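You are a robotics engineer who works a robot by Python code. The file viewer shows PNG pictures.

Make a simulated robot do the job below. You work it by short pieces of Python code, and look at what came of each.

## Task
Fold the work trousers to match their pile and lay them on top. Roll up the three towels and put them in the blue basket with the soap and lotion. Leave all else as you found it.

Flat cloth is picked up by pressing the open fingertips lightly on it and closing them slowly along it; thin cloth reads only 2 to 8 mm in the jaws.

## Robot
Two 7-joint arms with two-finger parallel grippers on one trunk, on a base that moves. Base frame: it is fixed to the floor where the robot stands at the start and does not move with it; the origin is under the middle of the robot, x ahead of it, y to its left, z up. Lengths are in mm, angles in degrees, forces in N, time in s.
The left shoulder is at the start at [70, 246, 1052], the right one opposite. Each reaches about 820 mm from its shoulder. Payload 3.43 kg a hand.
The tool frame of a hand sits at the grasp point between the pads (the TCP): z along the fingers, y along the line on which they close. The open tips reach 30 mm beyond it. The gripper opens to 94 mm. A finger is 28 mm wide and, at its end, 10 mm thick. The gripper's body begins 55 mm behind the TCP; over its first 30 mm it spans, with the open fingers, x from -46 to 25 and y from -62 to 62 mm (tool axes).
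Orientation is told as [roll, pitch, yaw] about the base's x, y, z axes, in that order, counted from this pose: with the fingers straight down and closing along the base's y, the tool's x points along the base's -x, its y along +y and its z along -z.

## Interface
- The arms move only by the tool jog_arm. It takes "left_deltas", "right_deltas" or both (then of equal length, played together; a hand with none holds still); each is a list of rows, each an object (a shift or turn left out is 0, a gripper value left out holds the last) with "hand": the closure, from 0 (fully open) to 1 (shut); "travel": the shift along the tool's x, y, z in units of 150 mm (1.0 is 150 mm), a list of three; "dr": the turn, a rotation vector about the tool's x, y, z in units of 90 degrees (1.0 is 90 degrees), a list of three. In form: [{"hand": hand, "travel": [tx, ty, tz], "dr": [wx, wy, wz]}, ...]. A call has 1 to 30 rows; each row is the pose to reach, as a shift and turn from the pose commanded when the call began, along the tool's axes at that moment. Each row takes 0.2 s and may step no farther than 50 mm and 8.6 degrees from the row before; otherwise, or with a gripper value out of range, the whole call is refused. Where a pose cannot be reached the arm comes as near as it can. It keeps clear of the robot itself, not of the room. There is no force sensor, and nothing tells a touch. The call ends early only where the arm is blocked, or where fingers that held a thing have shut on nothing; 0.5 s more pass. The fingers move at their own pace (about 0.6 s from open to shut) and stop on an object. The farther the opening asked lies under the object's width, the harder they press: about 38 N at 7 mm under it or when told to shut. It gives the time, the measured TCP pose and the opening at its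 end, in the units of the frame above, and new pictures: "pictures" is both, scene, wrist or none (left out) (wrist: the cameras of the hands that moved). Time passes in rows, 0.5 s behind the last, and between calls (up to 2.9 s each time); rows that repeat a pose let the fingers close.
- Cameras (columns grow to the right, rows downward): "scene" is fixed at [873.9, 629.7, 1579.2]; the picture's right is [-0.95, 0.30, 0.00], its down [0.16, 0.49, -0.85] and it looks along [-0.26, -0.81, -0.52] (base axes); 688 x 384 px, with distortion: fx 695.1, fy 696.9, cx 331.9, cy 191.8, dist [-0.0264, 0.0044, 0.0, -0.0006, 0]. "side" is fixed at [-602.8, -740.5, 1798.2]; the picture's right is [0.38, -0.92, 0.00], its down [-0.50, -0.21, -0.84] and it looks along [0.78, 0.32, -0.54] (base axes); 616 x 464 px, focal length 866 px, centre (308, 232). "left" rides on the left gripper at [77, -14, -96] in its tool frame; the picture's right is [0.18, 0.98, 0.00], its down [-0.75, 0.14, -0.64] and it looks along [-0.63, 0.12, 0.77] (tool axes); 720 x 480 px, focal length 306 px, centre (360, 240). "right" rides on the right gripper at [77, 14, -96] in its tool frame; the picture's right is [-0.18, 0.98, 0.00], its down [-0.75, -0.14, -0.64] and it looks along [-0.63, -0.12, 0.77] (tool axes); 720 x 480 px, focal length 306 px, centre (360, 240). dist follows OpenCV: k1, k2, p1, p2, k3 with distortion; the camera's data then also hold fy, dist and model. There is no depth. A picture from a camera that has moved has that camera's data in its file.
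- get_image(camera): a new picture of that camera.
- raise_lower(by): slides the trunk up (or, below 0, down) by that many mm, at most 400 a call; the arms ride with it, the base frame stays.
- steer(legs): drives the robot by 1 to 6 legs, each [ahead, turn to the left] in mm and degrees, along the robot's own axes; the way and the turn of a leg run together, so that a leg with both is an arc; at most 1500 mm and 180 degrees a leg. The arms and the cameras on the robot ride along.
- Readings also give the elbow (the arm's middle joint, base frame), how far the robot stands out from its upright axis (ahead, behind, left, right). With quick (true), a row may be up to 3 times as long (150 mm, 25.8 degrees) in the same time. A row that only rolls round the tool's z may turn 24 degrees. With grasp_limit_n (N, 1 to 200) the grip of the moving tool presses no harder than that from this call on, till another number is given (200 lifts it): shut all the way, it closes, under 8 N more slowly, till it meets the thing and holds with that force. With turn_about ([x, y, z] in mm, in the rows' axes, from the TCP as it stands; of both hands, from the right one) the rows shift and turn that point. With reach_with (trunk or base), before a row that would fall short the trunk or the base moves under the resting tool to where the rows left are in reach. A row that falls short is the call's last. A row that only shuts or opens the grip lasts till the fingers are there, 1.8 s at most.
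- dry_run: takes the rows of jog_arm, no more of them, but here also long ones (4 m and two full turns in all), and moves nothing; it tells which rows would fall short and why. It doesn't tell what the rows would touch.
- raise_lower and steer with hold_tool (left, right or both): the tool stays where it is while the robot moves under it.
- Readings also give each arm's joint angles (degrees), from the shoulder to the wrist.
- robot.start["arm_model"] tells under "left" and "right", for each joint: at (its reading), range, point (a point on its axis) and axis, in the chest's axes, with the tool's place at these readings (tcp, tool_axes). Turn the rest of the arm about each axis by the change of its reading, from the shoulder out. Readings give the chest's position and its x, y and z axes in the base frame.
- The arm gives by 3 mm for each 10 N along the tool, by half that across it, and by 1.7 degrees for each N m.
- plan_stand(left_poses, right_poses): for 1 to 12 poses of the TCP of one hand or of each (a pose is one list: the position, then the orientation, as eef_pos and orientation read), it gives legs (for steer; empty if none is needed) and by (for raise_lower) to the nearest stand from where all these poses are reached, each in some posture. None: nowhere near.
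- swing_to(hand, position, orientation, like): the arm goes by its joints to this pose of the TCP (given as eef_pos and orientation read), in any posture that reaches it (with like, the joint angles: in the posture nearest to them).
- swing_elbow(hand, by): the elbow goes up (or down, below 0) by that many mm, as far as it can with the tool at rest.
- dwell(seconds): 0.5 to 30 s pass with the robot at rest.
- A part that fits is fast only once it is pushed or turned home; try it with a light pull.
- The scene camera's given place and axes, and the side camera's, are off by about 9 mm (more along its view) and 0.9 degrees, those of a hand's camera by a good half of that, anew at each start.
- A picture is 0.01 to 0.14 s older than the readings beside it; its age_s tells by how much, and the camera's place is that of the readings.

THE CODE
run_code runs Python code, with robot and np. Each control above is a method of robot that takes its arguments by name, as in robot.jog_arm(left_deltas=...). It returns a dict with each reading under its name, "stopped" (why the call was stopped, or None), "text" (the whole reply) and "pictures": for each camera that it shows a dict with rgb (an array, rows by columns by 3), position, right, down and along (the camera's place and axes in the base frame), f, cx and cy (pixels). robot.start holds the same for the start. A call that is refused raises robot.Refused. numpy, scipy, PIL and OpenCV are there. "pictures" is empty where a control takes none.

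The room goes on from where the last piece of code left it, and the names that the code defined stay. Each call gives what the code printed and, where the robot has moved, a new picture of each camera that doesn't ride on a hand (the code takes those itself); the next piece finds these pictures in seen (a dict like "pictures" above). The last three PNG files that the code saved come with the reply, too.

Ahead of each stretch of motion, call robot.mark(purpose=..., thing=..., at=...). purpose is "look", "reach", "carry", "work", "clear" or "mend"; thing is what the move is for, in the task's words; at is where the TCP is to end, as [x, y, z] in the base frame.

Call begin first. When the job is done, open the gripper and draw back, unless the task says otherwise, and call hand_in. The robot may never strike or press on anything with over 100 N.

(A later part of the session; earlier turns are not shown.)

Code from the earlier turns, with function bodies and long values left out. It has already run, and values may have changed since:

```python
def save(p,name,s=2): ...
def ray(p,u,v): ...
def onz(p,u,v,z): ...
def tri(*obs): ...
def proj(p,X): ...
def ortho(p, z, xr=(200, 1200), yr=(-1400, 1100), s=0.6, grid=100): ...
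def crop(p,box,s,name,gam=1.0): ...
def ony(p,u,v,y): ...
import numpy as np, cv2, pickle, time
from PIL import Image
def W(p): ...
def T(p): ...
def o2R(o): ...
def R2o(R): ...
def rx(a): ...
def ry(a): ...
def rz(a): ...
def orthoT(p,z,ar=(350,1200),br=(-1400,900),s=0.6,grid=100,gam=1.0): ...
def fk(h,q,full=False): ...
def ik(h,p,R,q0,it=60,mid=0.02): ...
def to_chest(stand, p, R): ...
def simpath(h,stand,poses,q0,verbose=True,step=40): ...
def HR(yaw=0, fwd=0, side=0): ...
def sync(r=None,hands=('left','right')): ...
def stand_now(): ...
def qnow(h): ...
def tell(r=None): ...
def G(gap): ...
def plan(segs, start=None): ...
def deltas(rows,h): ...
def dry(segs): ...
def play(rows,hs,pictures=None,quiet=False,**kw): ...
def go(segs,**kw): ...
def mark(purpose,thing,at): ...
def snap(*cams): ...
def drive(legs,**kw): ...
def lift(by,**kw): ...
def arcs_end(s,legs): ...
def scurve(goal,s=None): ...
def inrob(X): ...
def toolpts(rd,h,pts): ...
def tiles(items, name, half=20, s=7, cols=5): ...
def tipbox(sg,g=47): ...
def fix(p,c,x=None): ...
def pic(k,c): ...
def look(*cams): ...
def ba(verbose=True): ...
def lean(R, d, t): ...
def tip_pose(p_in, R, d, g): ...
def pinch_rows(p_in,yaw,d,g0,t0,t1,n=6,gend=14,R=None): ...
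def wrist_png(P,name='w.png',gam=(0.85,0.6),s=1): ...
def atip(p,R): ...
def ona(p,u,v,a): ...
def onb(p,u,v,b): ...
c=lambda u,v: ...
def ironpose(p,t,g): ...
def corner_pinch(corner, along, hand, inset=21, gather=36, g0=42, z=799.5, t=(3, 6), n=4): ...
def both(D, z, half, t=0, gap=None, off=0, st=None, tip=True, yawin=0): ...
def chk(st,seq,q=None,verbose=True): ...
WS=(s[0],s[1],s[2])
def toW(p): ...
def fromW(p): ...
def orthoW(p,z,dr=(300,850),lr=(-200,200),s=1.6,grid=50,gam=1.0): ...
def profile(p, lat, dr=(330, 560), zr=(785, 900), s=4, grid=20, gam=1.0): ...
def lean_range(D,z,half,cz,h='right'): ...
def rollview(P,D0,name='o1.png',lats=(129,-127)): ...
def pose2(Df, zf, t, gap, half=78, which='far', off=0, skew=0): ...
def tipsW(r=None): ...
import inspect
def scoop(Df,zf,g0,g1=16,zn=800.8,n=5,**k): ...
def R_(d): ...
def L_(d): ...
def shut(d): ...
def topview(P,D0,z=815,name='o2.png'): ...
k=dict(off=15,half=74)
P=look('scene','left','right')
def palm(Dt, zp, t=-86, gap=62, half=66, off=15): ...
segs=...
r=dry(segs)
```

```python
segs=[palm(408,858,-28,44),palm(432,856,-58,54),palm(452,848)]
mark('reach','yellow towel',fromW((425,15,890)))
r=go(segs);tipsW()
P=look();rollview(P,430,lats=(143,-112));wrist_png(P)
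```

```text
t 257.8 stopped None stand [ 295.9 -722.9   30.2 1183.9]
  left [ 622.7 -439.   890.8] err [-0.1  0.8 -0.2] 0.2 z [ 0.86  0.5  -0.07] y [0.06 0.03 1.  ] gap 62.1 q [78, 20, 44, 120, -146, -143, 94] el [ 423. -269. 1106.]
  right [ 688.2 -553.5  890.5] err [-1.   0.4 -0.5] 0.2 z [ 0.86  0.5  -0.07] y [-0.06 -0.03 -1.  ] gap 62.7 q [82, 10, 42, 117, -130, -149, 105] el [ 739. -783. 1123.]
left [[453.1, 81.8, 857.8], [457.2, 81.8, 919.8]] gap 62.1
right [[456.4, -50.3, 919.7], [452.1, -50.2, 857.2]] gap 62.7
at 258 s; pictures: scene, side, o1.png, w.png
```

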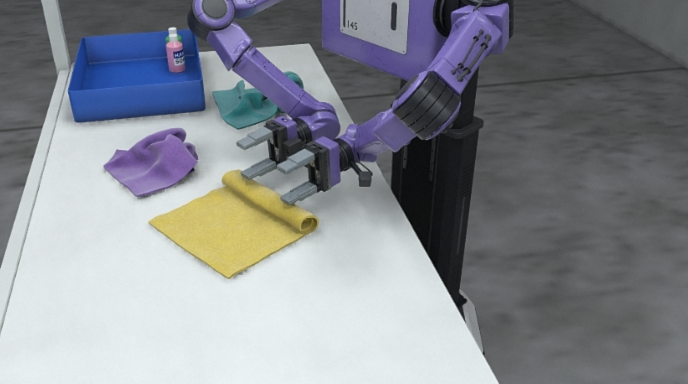

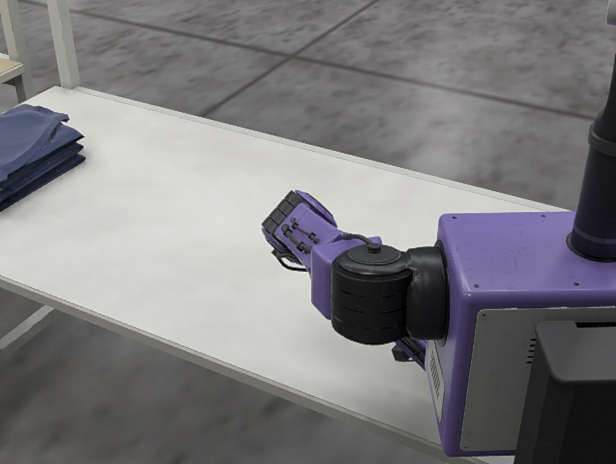

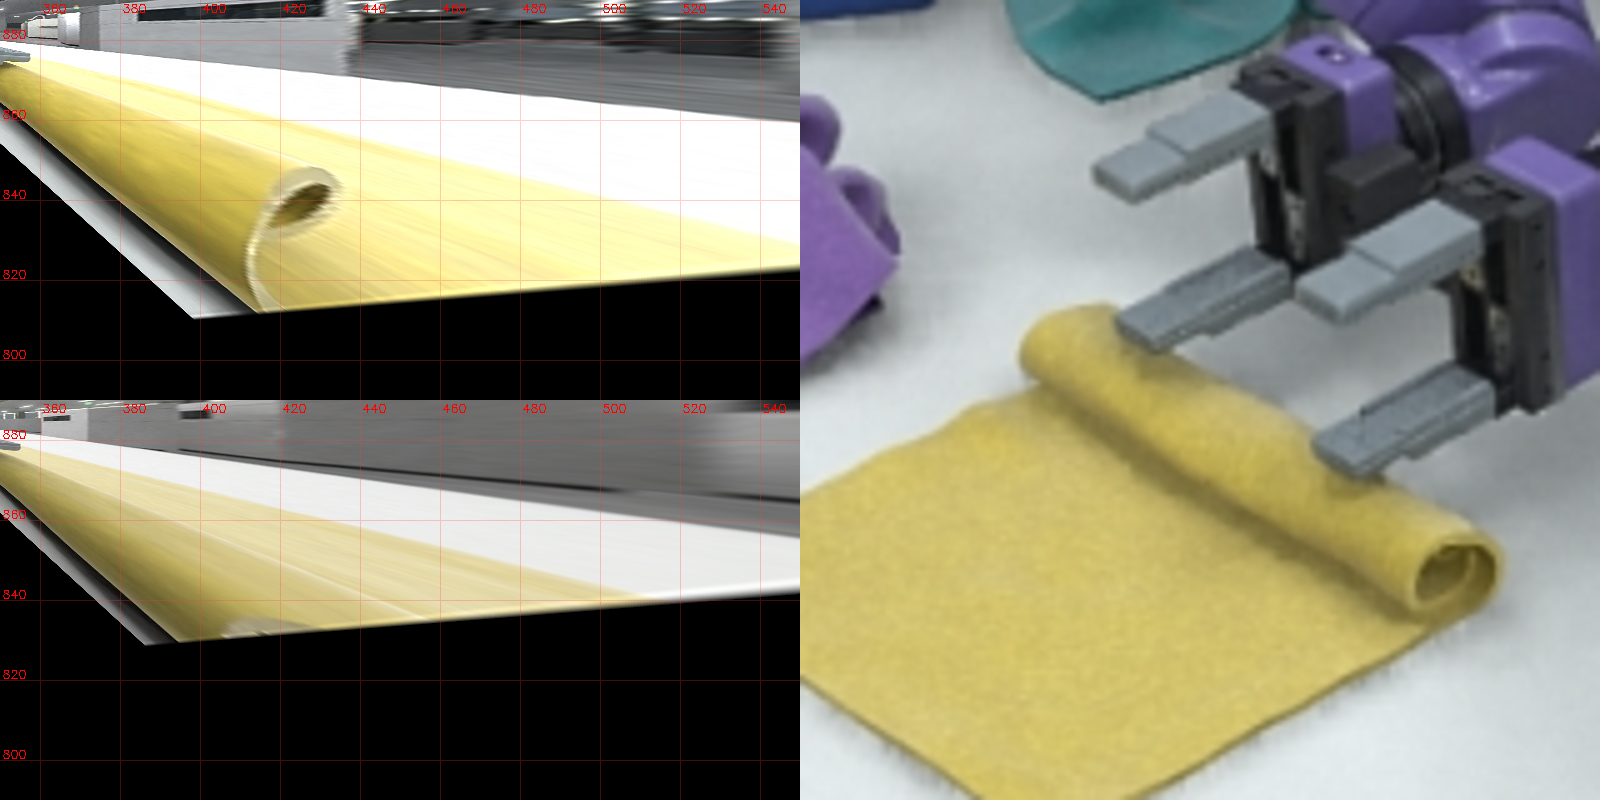

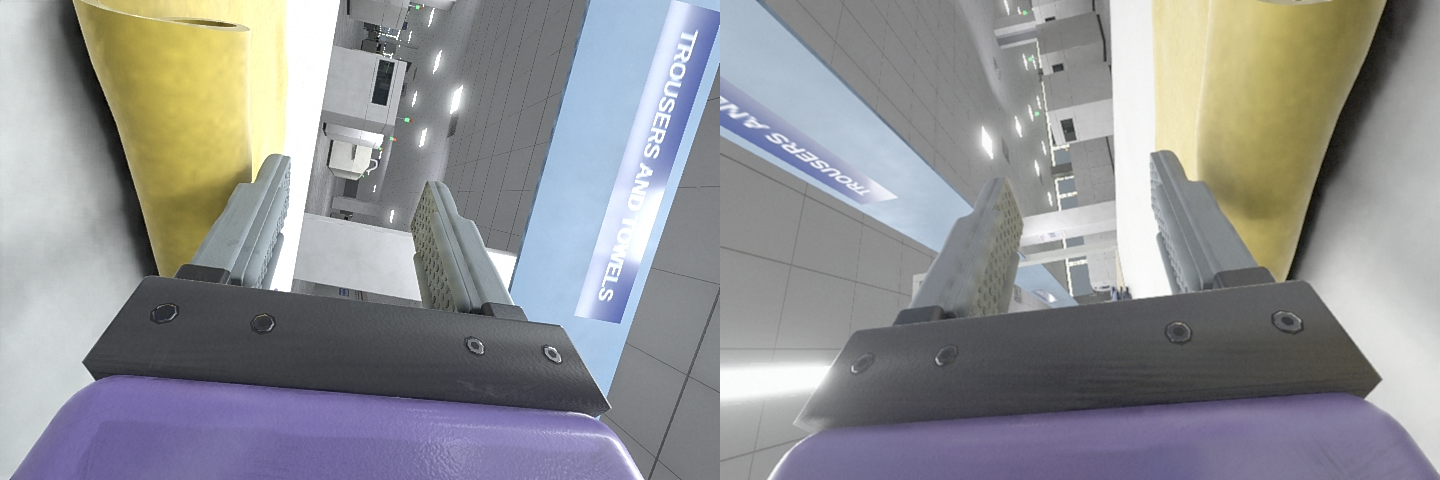

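```python
segs=[dict(palm(456,833),v=10),dict(palm(575,834),v=20)]
mark('work','yellow towel',fromW((548,15,877)))
r=go(segs);tipsW()
def sceneview(P,D0,name='o1.png',lat=146):
    c=fromW((D0,15,820));u,v=proj(P['scene'],W(c));u,v=int(u),int(v)
    b=np.array(Image.fromarray(P['scene']['rgb']).crop((u-105,v-85,u+95,v+75)).resize((1000,800),Image.BICUBIC))
    a=profile(P['scene'],lat,dr=(D0-80,D0+120),zr=(780,880))
    o=orthoW(P['scene'],803,dr=(D0-100,D0+200),lr=(-300,300),s=4/3,grid=50)
    Image.fromarray(np.hstack([np.vstack([a,o[:400,:800]]),b])).save(name)
P=look('scene','left','right');sceneview(P,500);wrist_png(P)
```

```text
t 260.0 stopped None stand [ 296.  -723.1   30.2 1180. ]
  left [ 729.1 -377.7  877. ] err [-0.   0.3  0. ] 0.2 z [ 0.86  0.5  -0.07] y [0.06 0.03 1.  ] gap 62.1 q [94, 6, 32, 102, -144, -113, 95] el [ 477. -317. 1174.]
  right [ 795.3 -492.   876.8] err [-0.2  0.1 -0.2] 0.2 z [ 0.86  0.5  -0.07] y [-0.06 -0.03 -1.  ] gap 62.6 q [94, -1, 32, 98, -138, -112, 96] el [ 721. -737. 1177.]
left [[575.9, 81.3, 844.0], [580.0, 81.3, 906.0]] gap 62.1
right [[579.8, -51.0, 906.0], [575.6, -50.9, 843.5]] gap 62.6
at 260 s; pictures: scene, side, o1.png, w.png
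```

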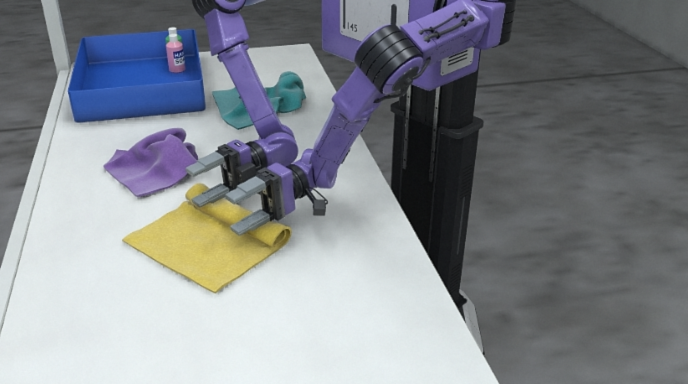

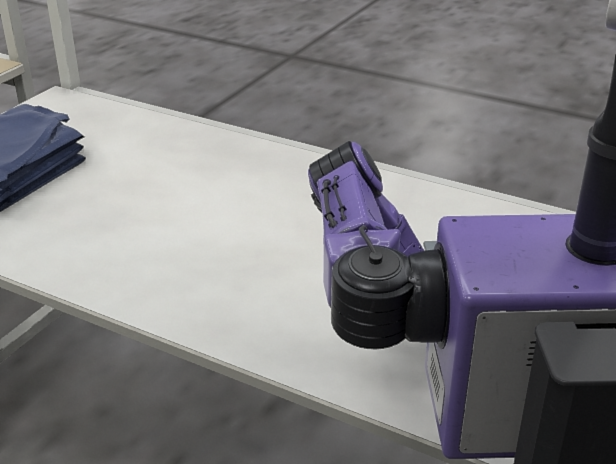

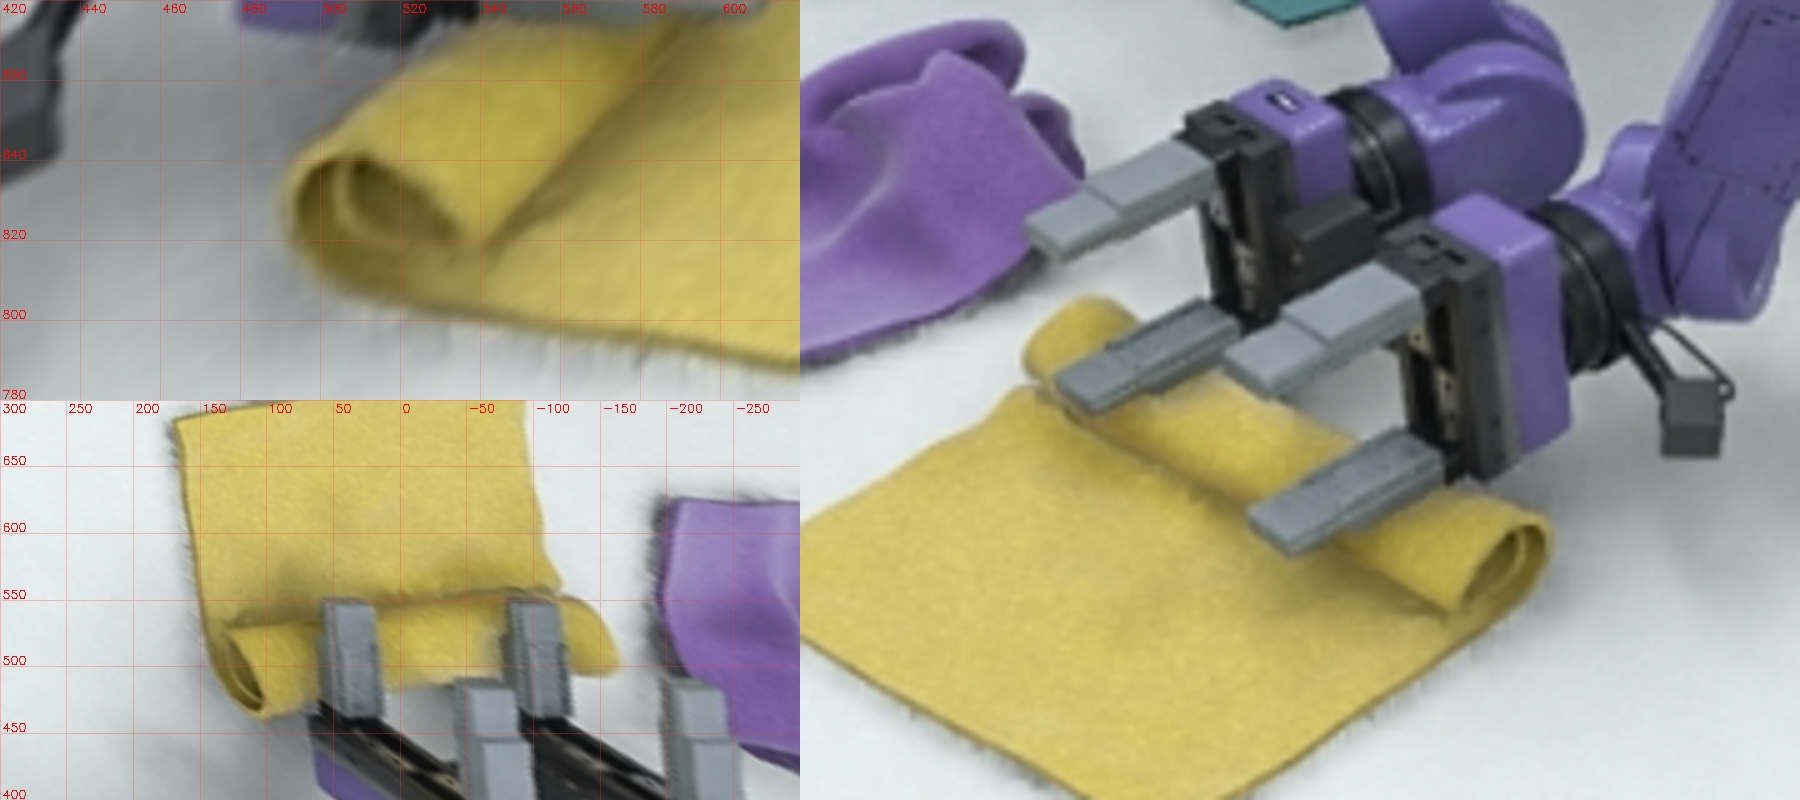

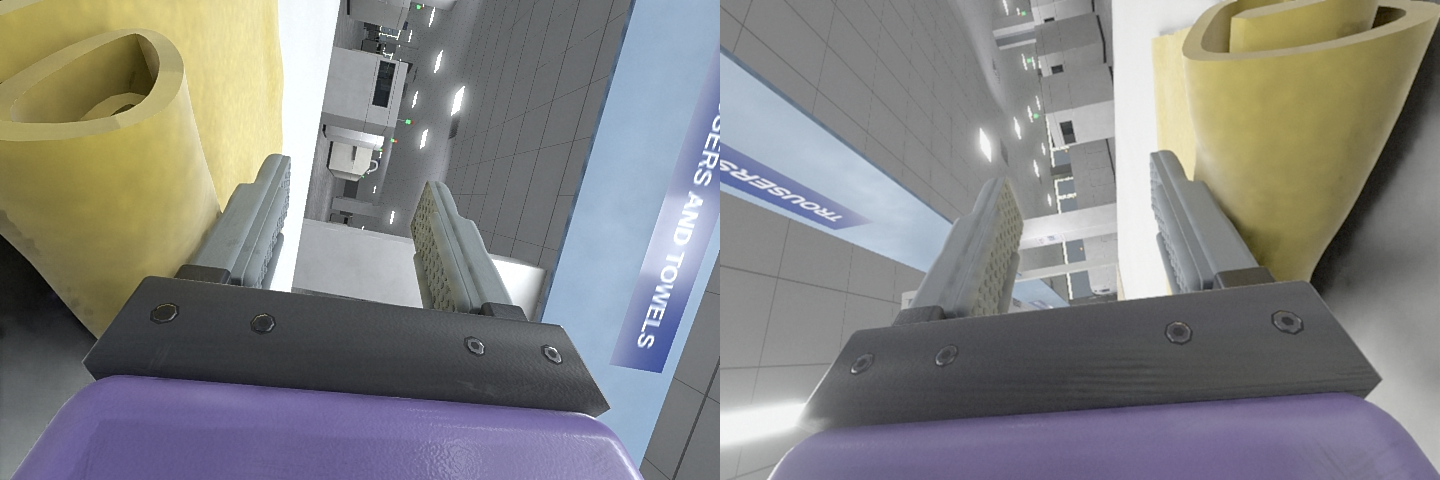

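```python
def mix(a,b,**k): return dict(left=a['left'],right=b['right'],**k)
segs=[mix(palm(589,818,-71),palm(589,823,-71),v=10),mix(palm(661,809,-71),palm(661,813.5,-71),v=18)]
r=dry(segs)
if 'every row' in r['text']:
    mark('work','yellow towel',fromW((620,15,858)))
    r=go(segs);tipsW()
    P=look('scene','left','right');sceneview(P,570,lat=152);wrist_png(P)
```

```text
every row is in reach
t 262.1 stopped None stand [ 295.8 -723.    30.2 1180. ]
  left [ 813.4 -328.5  857.1] err [-0.5  0.1 -0.4] 0.2 z [ 0.82  0.48 -0.33] y [0.28 0.16 0.94] gap 62.1 q [99, 0, 28, 85, -146, -71, 77] el [ 489. -341. 1199.]
  right [ 879.9 -441.8  861.7] err [-0.3  0.9 -0.3] 0.1 z [ 0.82  0.48 -0.32] y [-0.28 -0.16 -0.95] gap 62.7 q [99, -5, 28, 82, -142, -70, 76] el [ 711. -724. 1199.]
left [[663.8, 81.5, 817.9], [684.2, 81.3, 876.6]] gap 62.1
right [[684.7, -50.0, 881.6], [664.4, -50.1, 822.3]] gap 62.7
at 262 s; pictures: scene, side, o1.png, w.png
```

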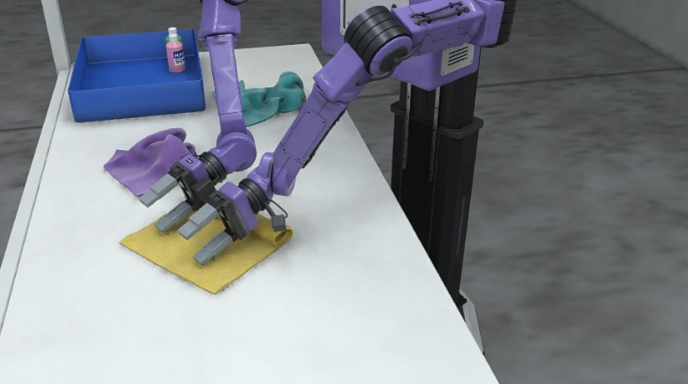

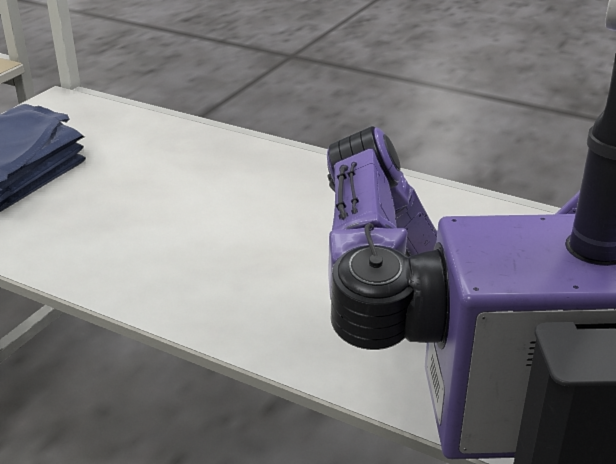

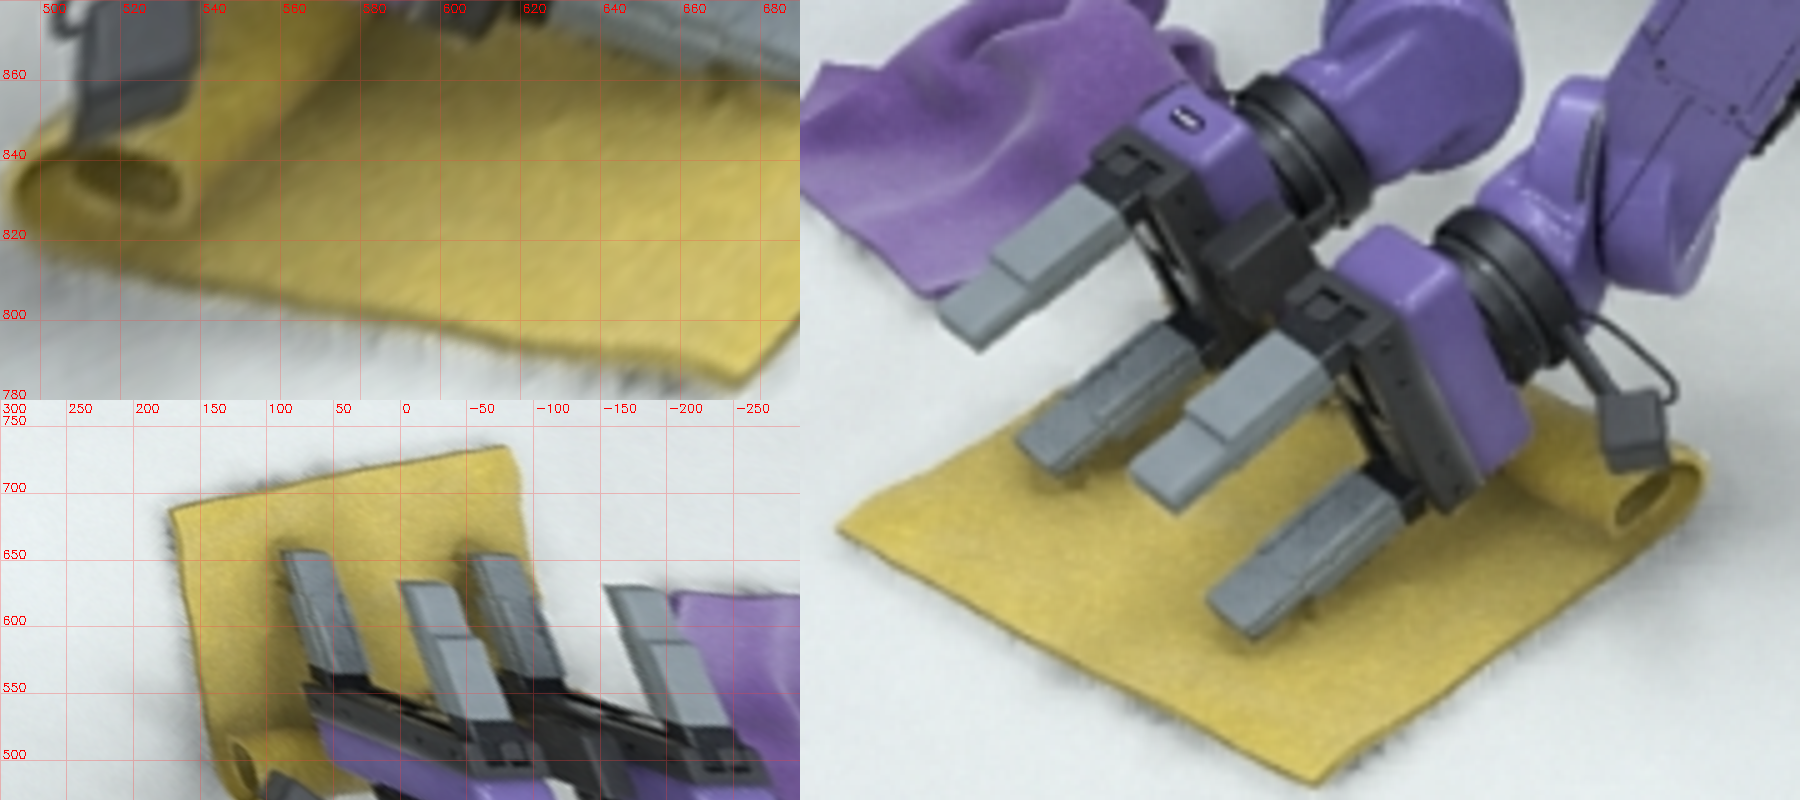

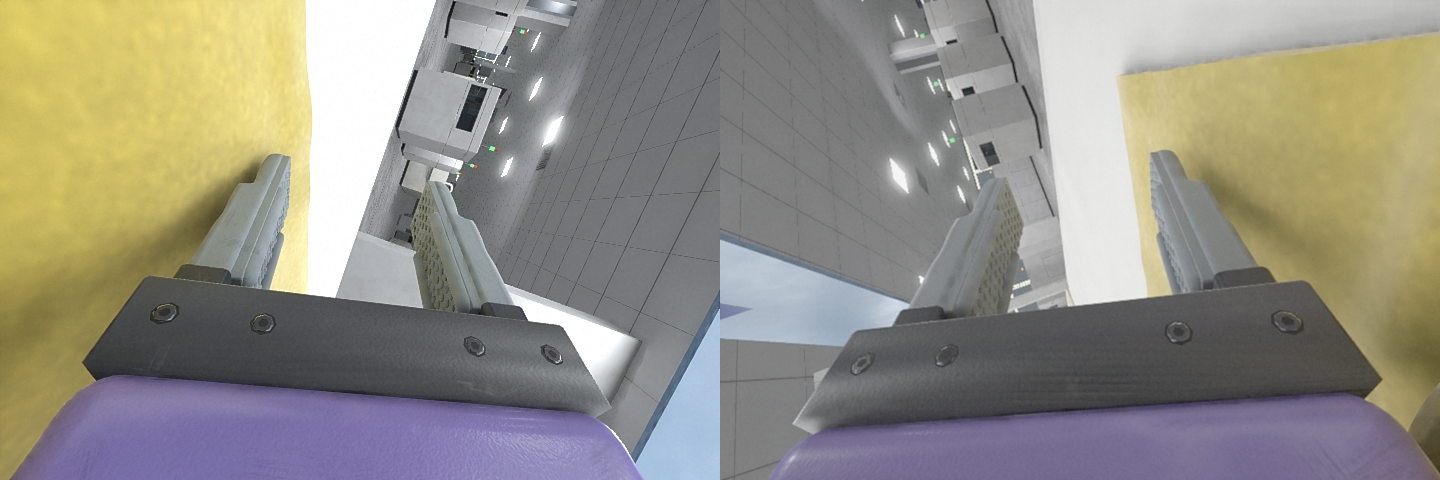

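```python
segs=[dict(palm(655,850,-68,half=70,off=18),v=25),palm(600,872,-45,66,half=82,off=22),palm(540,872,-20,70,half=92,off=24),pose2(566,872,-14,72,off=24,half=96,skew=-14)]
r=dry(segs)
if 'every row' in r['text']:
    mark('reach','yellow towel',fromW((525,24,892)))
    r=go(segs);tipsW()
    P=look('scene','left','right');sceneview(P,540,lat=142);wrist_png(P);topview(P,520,z=820)
```

```text
every row is in reach
t 265.1 stopped None stand [ 295.9 -722.9   30.2 1183. ]
  left [ 676.4 -362.6  892.7] err [-0.2  0.8  0.3] 0.3 z [ 0.21  0.13 -0.97] y [0.84 0.49 0.25] gap 72.3 q [127, 9, 27, 106, -64, -35, -8] el [ 429. -322. 1334.]
  right [ 797.  -515.2  891.7] err [-0.3  0.1 -0.7] 0.2 z [ 0.21  0.12 -0.97] y [-0.84 -0.49 -0.24] gap 71.7 q [118, 8, 37, 94, -62, -46, -6] el [ 723. -789. 1297.]
left [[482.5, 120.8, 854.7], [552.5, 120.8, 872.6]] gap 72.3
right [[579.7, -71.9, 871.3], [510.1, -71.9, 853.9]] gap 71.7
at 265 s; pictures: scene, side, o1.png, w.png, o2.png
```

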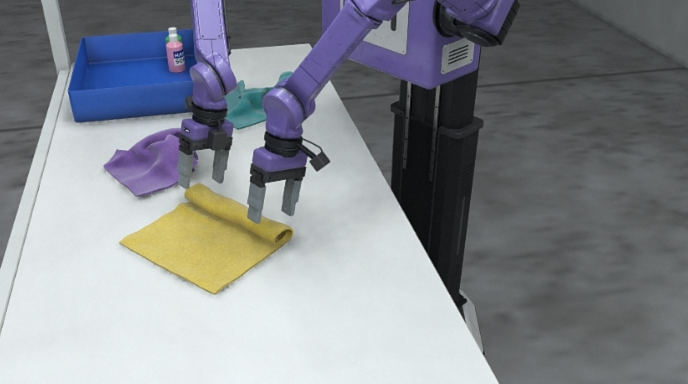

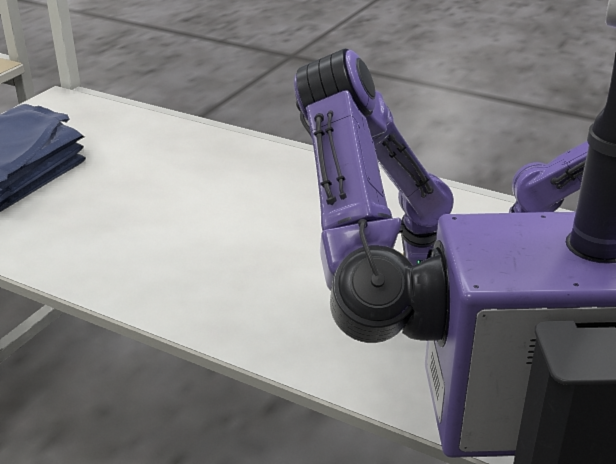

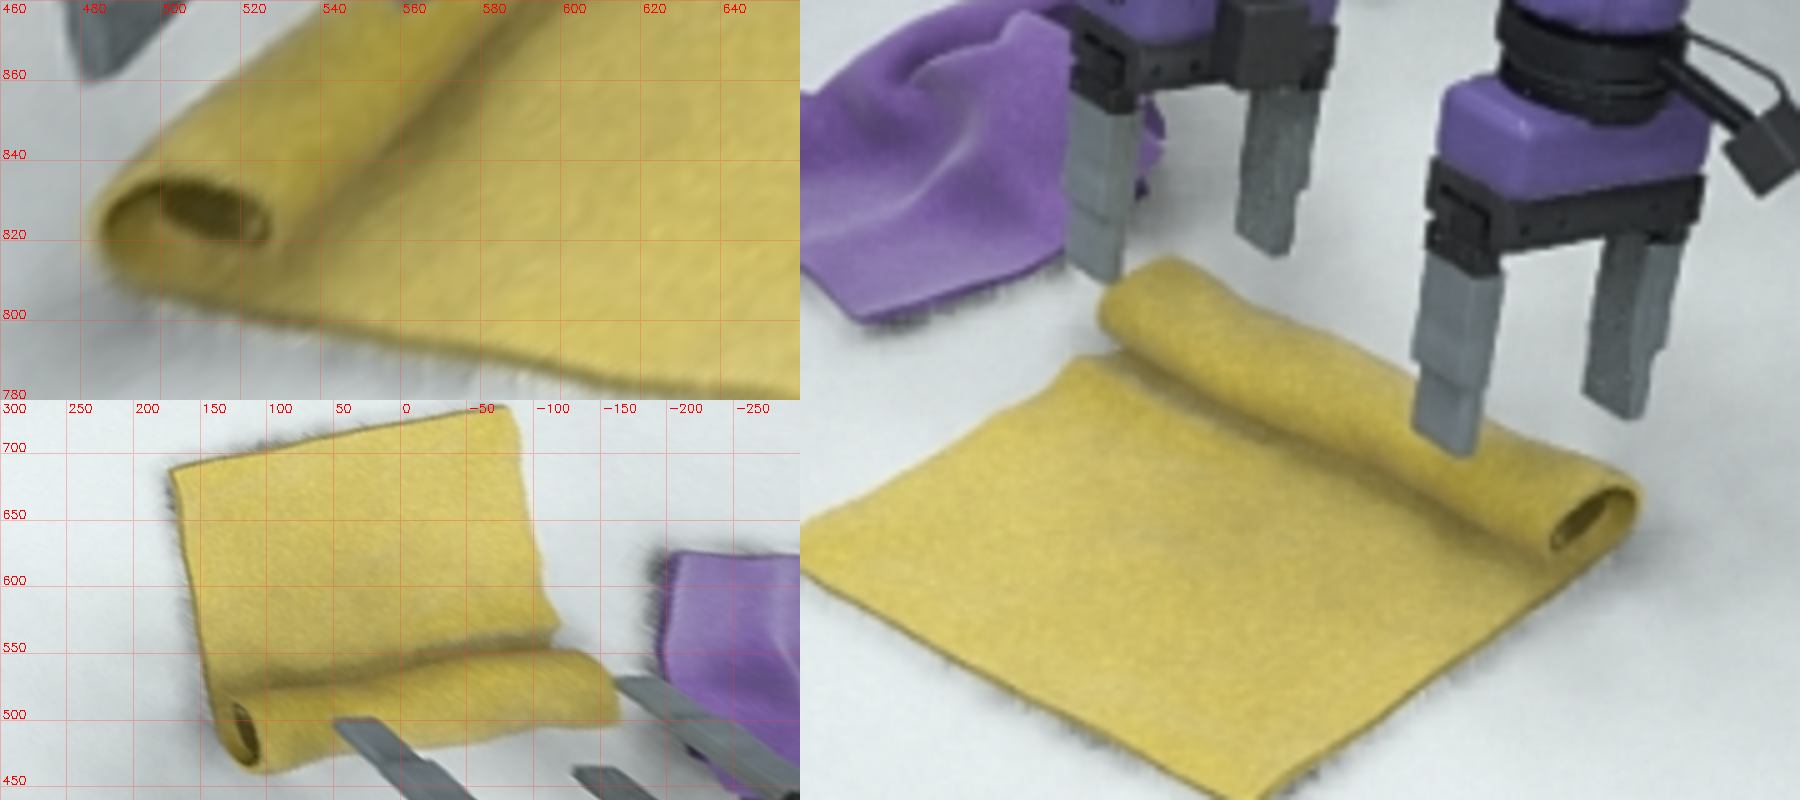

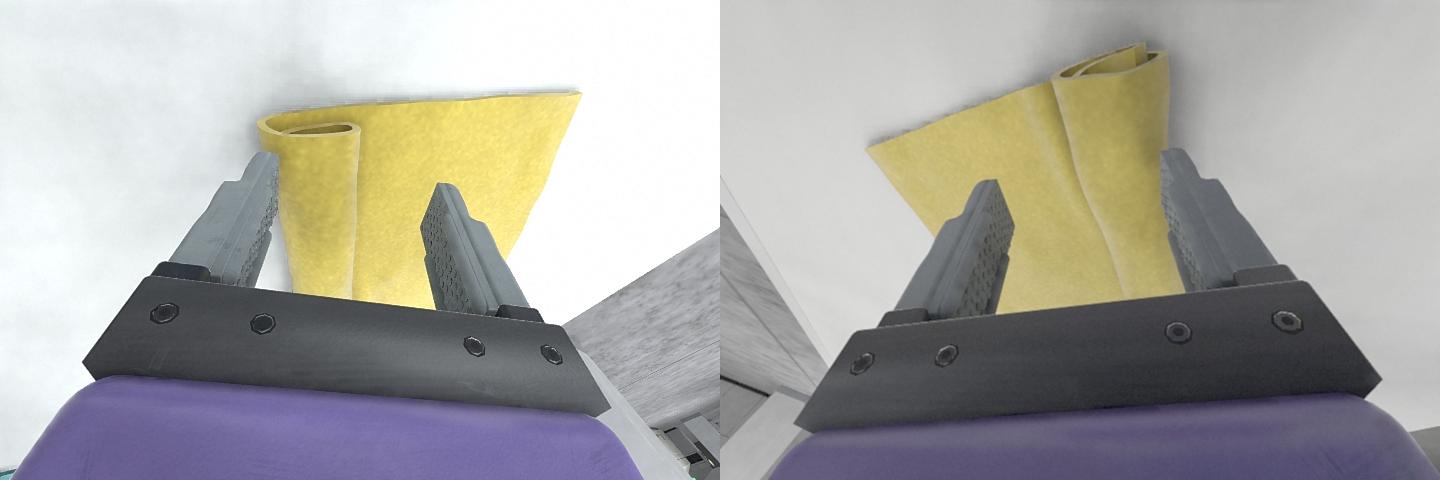

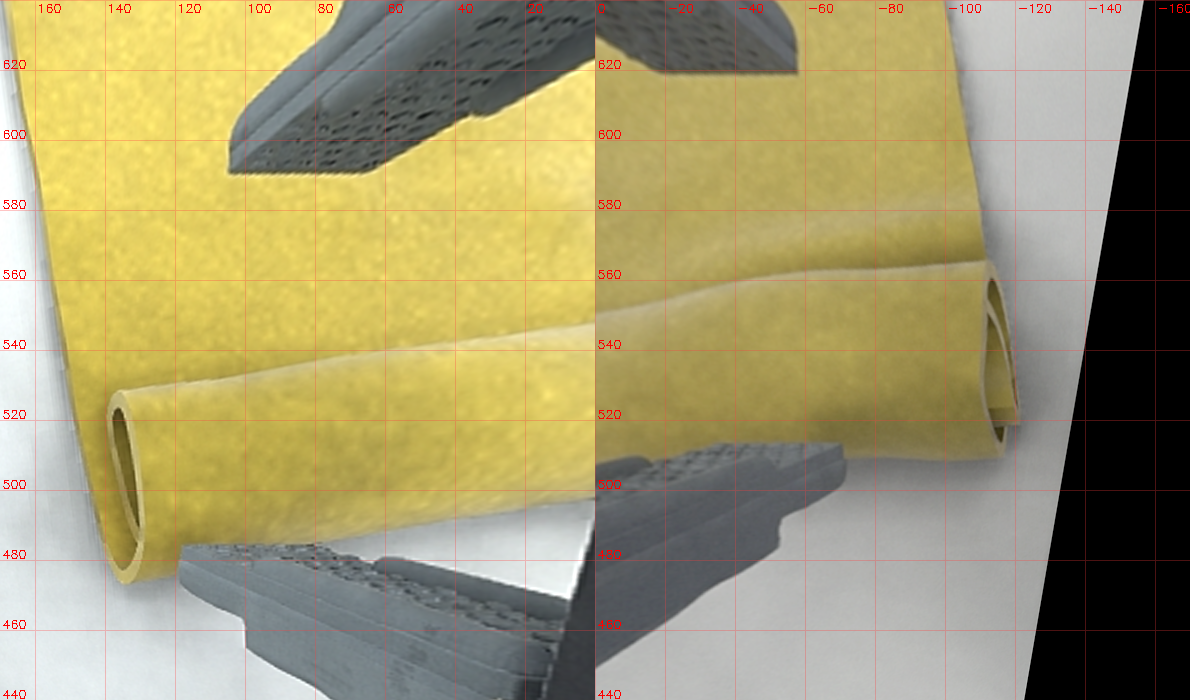

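```python
def inframe(D,lat,ang,f,*a,**k):
    # poses built in a frame whose origin is at (D,lat) of the work frame, turned by ang
    global WS
    old=WS;o=fromW((D,lat,0));WS=(o[0],o[1],old[2]+ang)
    try: return f(*a,**k)
    finally: WS=old
def grab(c,lat,ang,half=92,pin=6,t=-40,g0=56,top=840,skew=0):
    F=lambda *a:inframe(c,lat,ang,pose2,*a,half=half,skew=skew)
    s=np.sin(np.radians(-t));zn=800.4+10*s
    out=[dict(F(pin,max(top+24,zn+g0*s+22),t+8,g0+4),v=30),dict(F(pin,zn+g0*s,t,g0),v=14)]
    for g in np.linspace(g0,23,4)[1:]: out.append(F(pin,zn+g*s,t,g))
    out.append(shut(F(pin,zn+18*s+.5,t,17)))
    return out
def arc(Dp,off,half=93,L=37,t0=-35,t1=58,zend=828):
    out=[]
    for t in np.linspace(t0,t1,5):
        a=np.radians(t);z=809+L*np.cos(a)+(zend-809-L*np.cos(np.radians(t1)))*max(0,t/t1)
        out.append(both(Dp+L*np.sin(a)+10*(t-t0)/(t1-t0),z,half,t,0,off=off))
    return out
g=grab(519.5,12,8.5)
ar=arc(374,8)
segs=g+[dict(inframe(500,11,6,both,0,828,92.5,-38,0),v=25),dict(ar[0],v=35)]
r=dry(segs+ar[1:])
if 'every row' in r['text']:
    mark('work','yellow towel',fromW((335,8,863)))
    r=go(segs+ar[1:3]);tipsW()
    P=look('scene','left','right');rollview(P,390,lats=(134,-118));wrist_png(P)
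```

```text
every row is in reach
t 270.2 stopped None stand [ 295.6 -723.    30.2 1183.6]
  left [ 584.  -438.   874.5] err [-0.6  0.9 -0. ] 0.1 z [-0.17 -0.1  -0.98] y [ 0.85  0.49 -0.2 ] gap 7.4 q [121, 14, 35, 110, -38, -53, -18] el [ 426. -298. 1309.]
  right [ 677.9 -599.4  874.7] err [-0.3  0.2  0.2] 0.4 z [-0.17 -0.1  -0.98] y [-0.85 -0.5   0.19] gap 7.4 q [114, 20, 44, 109, -47, -62, -7] el [ 749. -836. 1276.]
left [[382.7, 102.1, 845.8], [390.0, 102.1, 844.4]] gap 7.4
right [[390.1, -84.6, 844.6], [382.8, -84.6, 846.0]] gap 7.4
at 270 s; pictures: scene, side, o1.png, w.png
```

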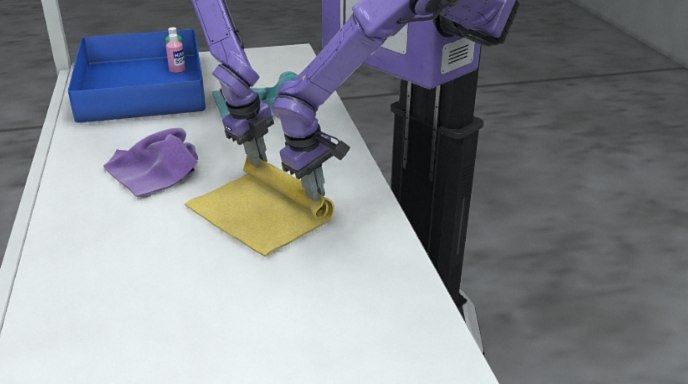

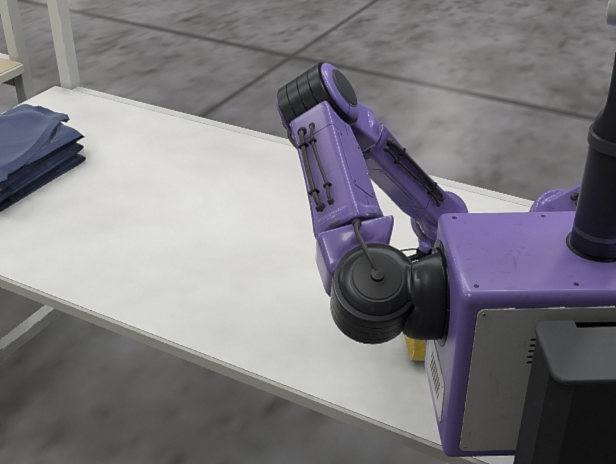

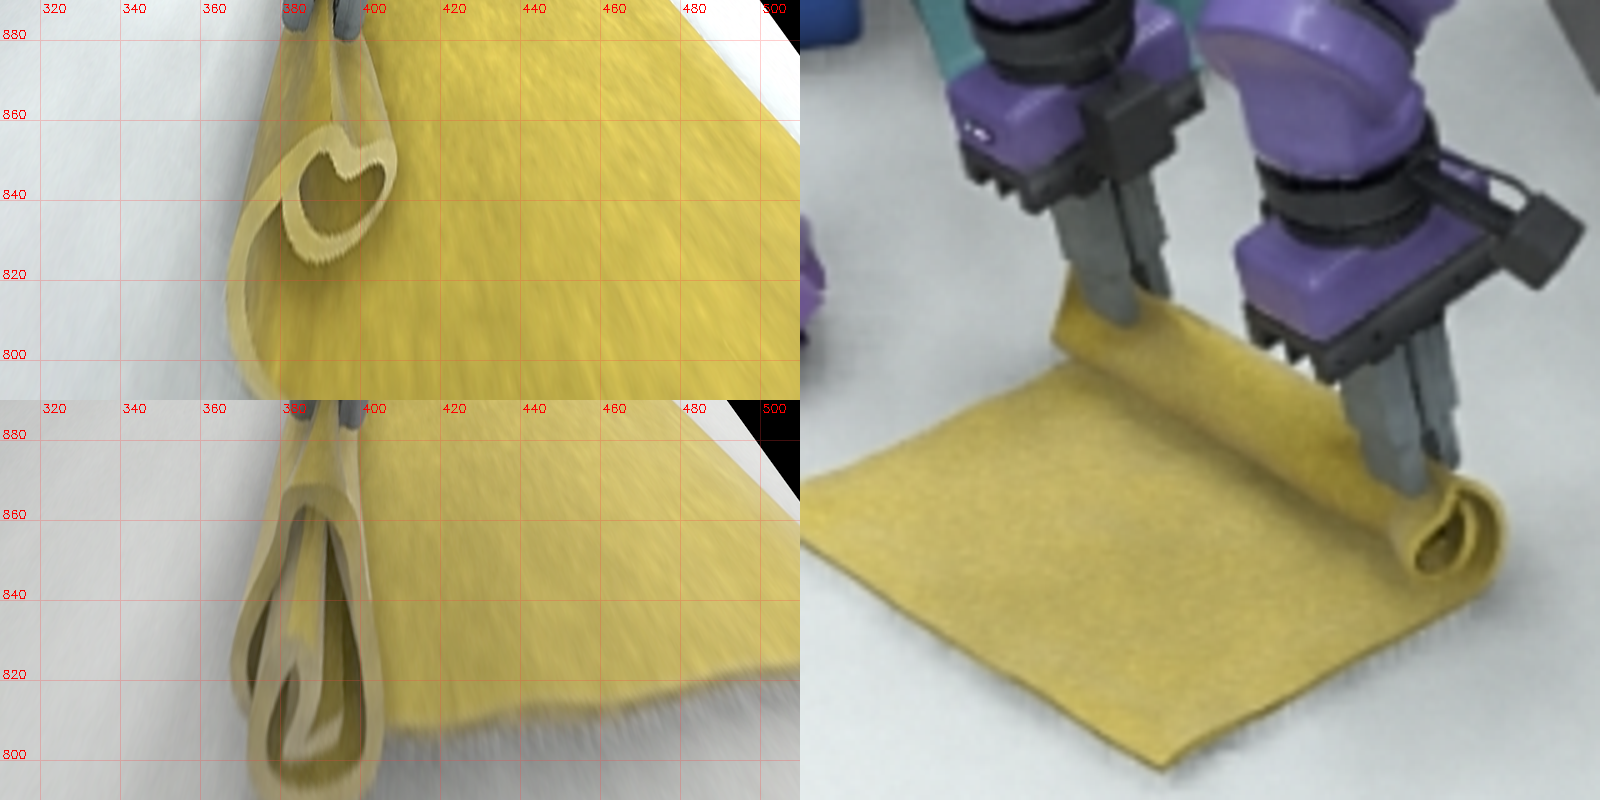

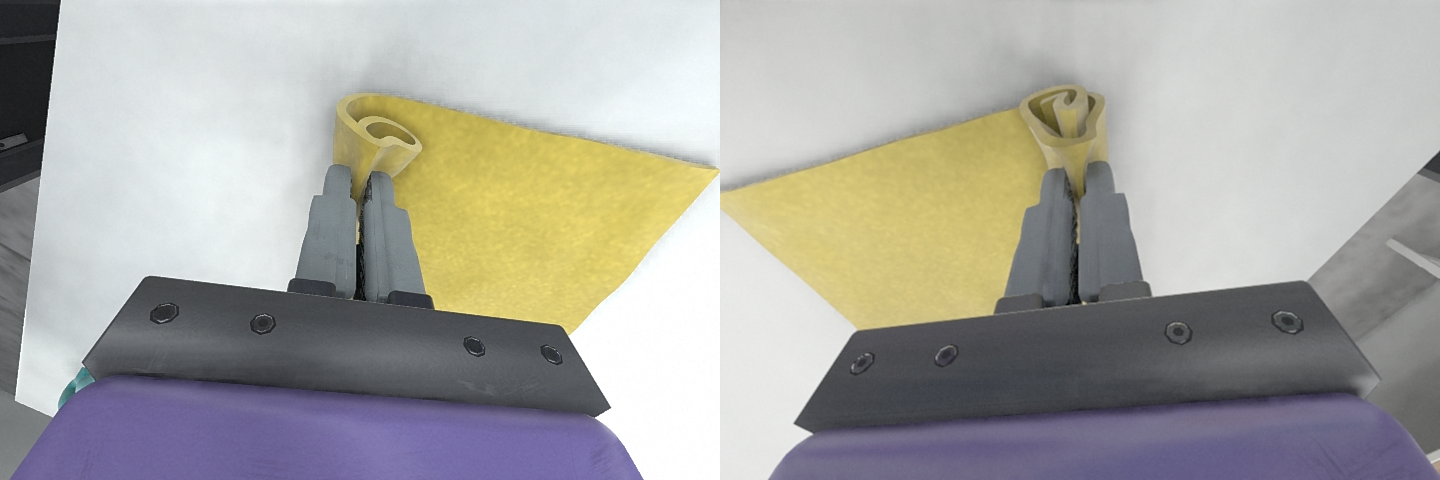

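```python
k=dict(off=8,half=93)
segs=[both(404,840,93,36,0,off=8),both(418,829,93,56,0,off=8),both(424,823,93,59,0,off=8)]
rel=[pose2(429,821,57,18,**k),pose2(441,822,52,30,**k),pose2(456,828,42,38,**k),pose2(460,846,26,46,**k),pose2(448,864,6,54,**k),pose2(428,872,-14,58,**k)]
r=dry(segs+rel)
if 'every row' in r['text']:
    mark('work','yellow towel',fromW((450,8,838)))
    r=go(segs);tipsW()
    P=look('scene','left','right');rollview(P,400,lats=(134,-118),name='o3.png')
    mark('clear','yellow towel',fromW((395,8,895)))
    r=go(rel);tipsW()
    P=look('scene','left','right');sceneview(P,420,lat=136);topview(P,420,z=820)
```

```text
every row is in reach
t 272.7 stopped None stand [ 295.7 -723.    30.2 1182.8]
  left [ 634.4 -409.3  838.3] err [ 0.2  0.7 -0.2] 0.1 z [-0.74 -0.43 -0.51] y [ 0.44  0.26 -0.86] gap 6.9 q [80, -2, 39, 34, 30, -141, -11] el [ 490. -361. 1110.]
  right [ 727.3 -570.2  837.8] err [-0.4  0.6 -0.7] 0.4 z [-0.74 -0.43 -0.52] y [-0.44 -0.26  0.86] gap 6.9 q [77, -3, 46, 31, 27, -144, -6] el [ 700. -729. 1099.]
left [[422.7, 101.5, 825.9], [426.3, 101.5, 819.9]] gap 6.9
right [[425.7, -84.1, 819.4], [422.2, -84.1, 825.3]] gap 6.9
t 276.1 stopped None stand [ 295.5 -723.7   30.2 1183.1]
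  left [ 583.8 -438.5  893.9] err [-1.   0.3 -0.2] 0.3 z [ 0.21  0.12 -0.97] y [0.84 0.48 0.24] gap 56.8 q [145, -15, 23, 128, -74, -10, 14] el [ 432. -457. 1394.]
  right [ 677.5 -599.9  894.4] err [-0.8 -0.3  0.3] 0.2 z [ 0.21  0.12 -0.97] y [-0.84 -0.49 -0.24] gap 56.6 q [132, 7, 34, 126, -84, -38, 27] el [ 689. -800. 1358.]
left [[371.6, 101.9, 857.9], [426.7, 101.6, 871.7]] gap 56.8
right [[426.4, -85.0, 872.1], [371.5, -84.8, 858.4]] gap 56.6
at 276 s; pictures: scene, side, o3.png, o1.png, o2.png
```

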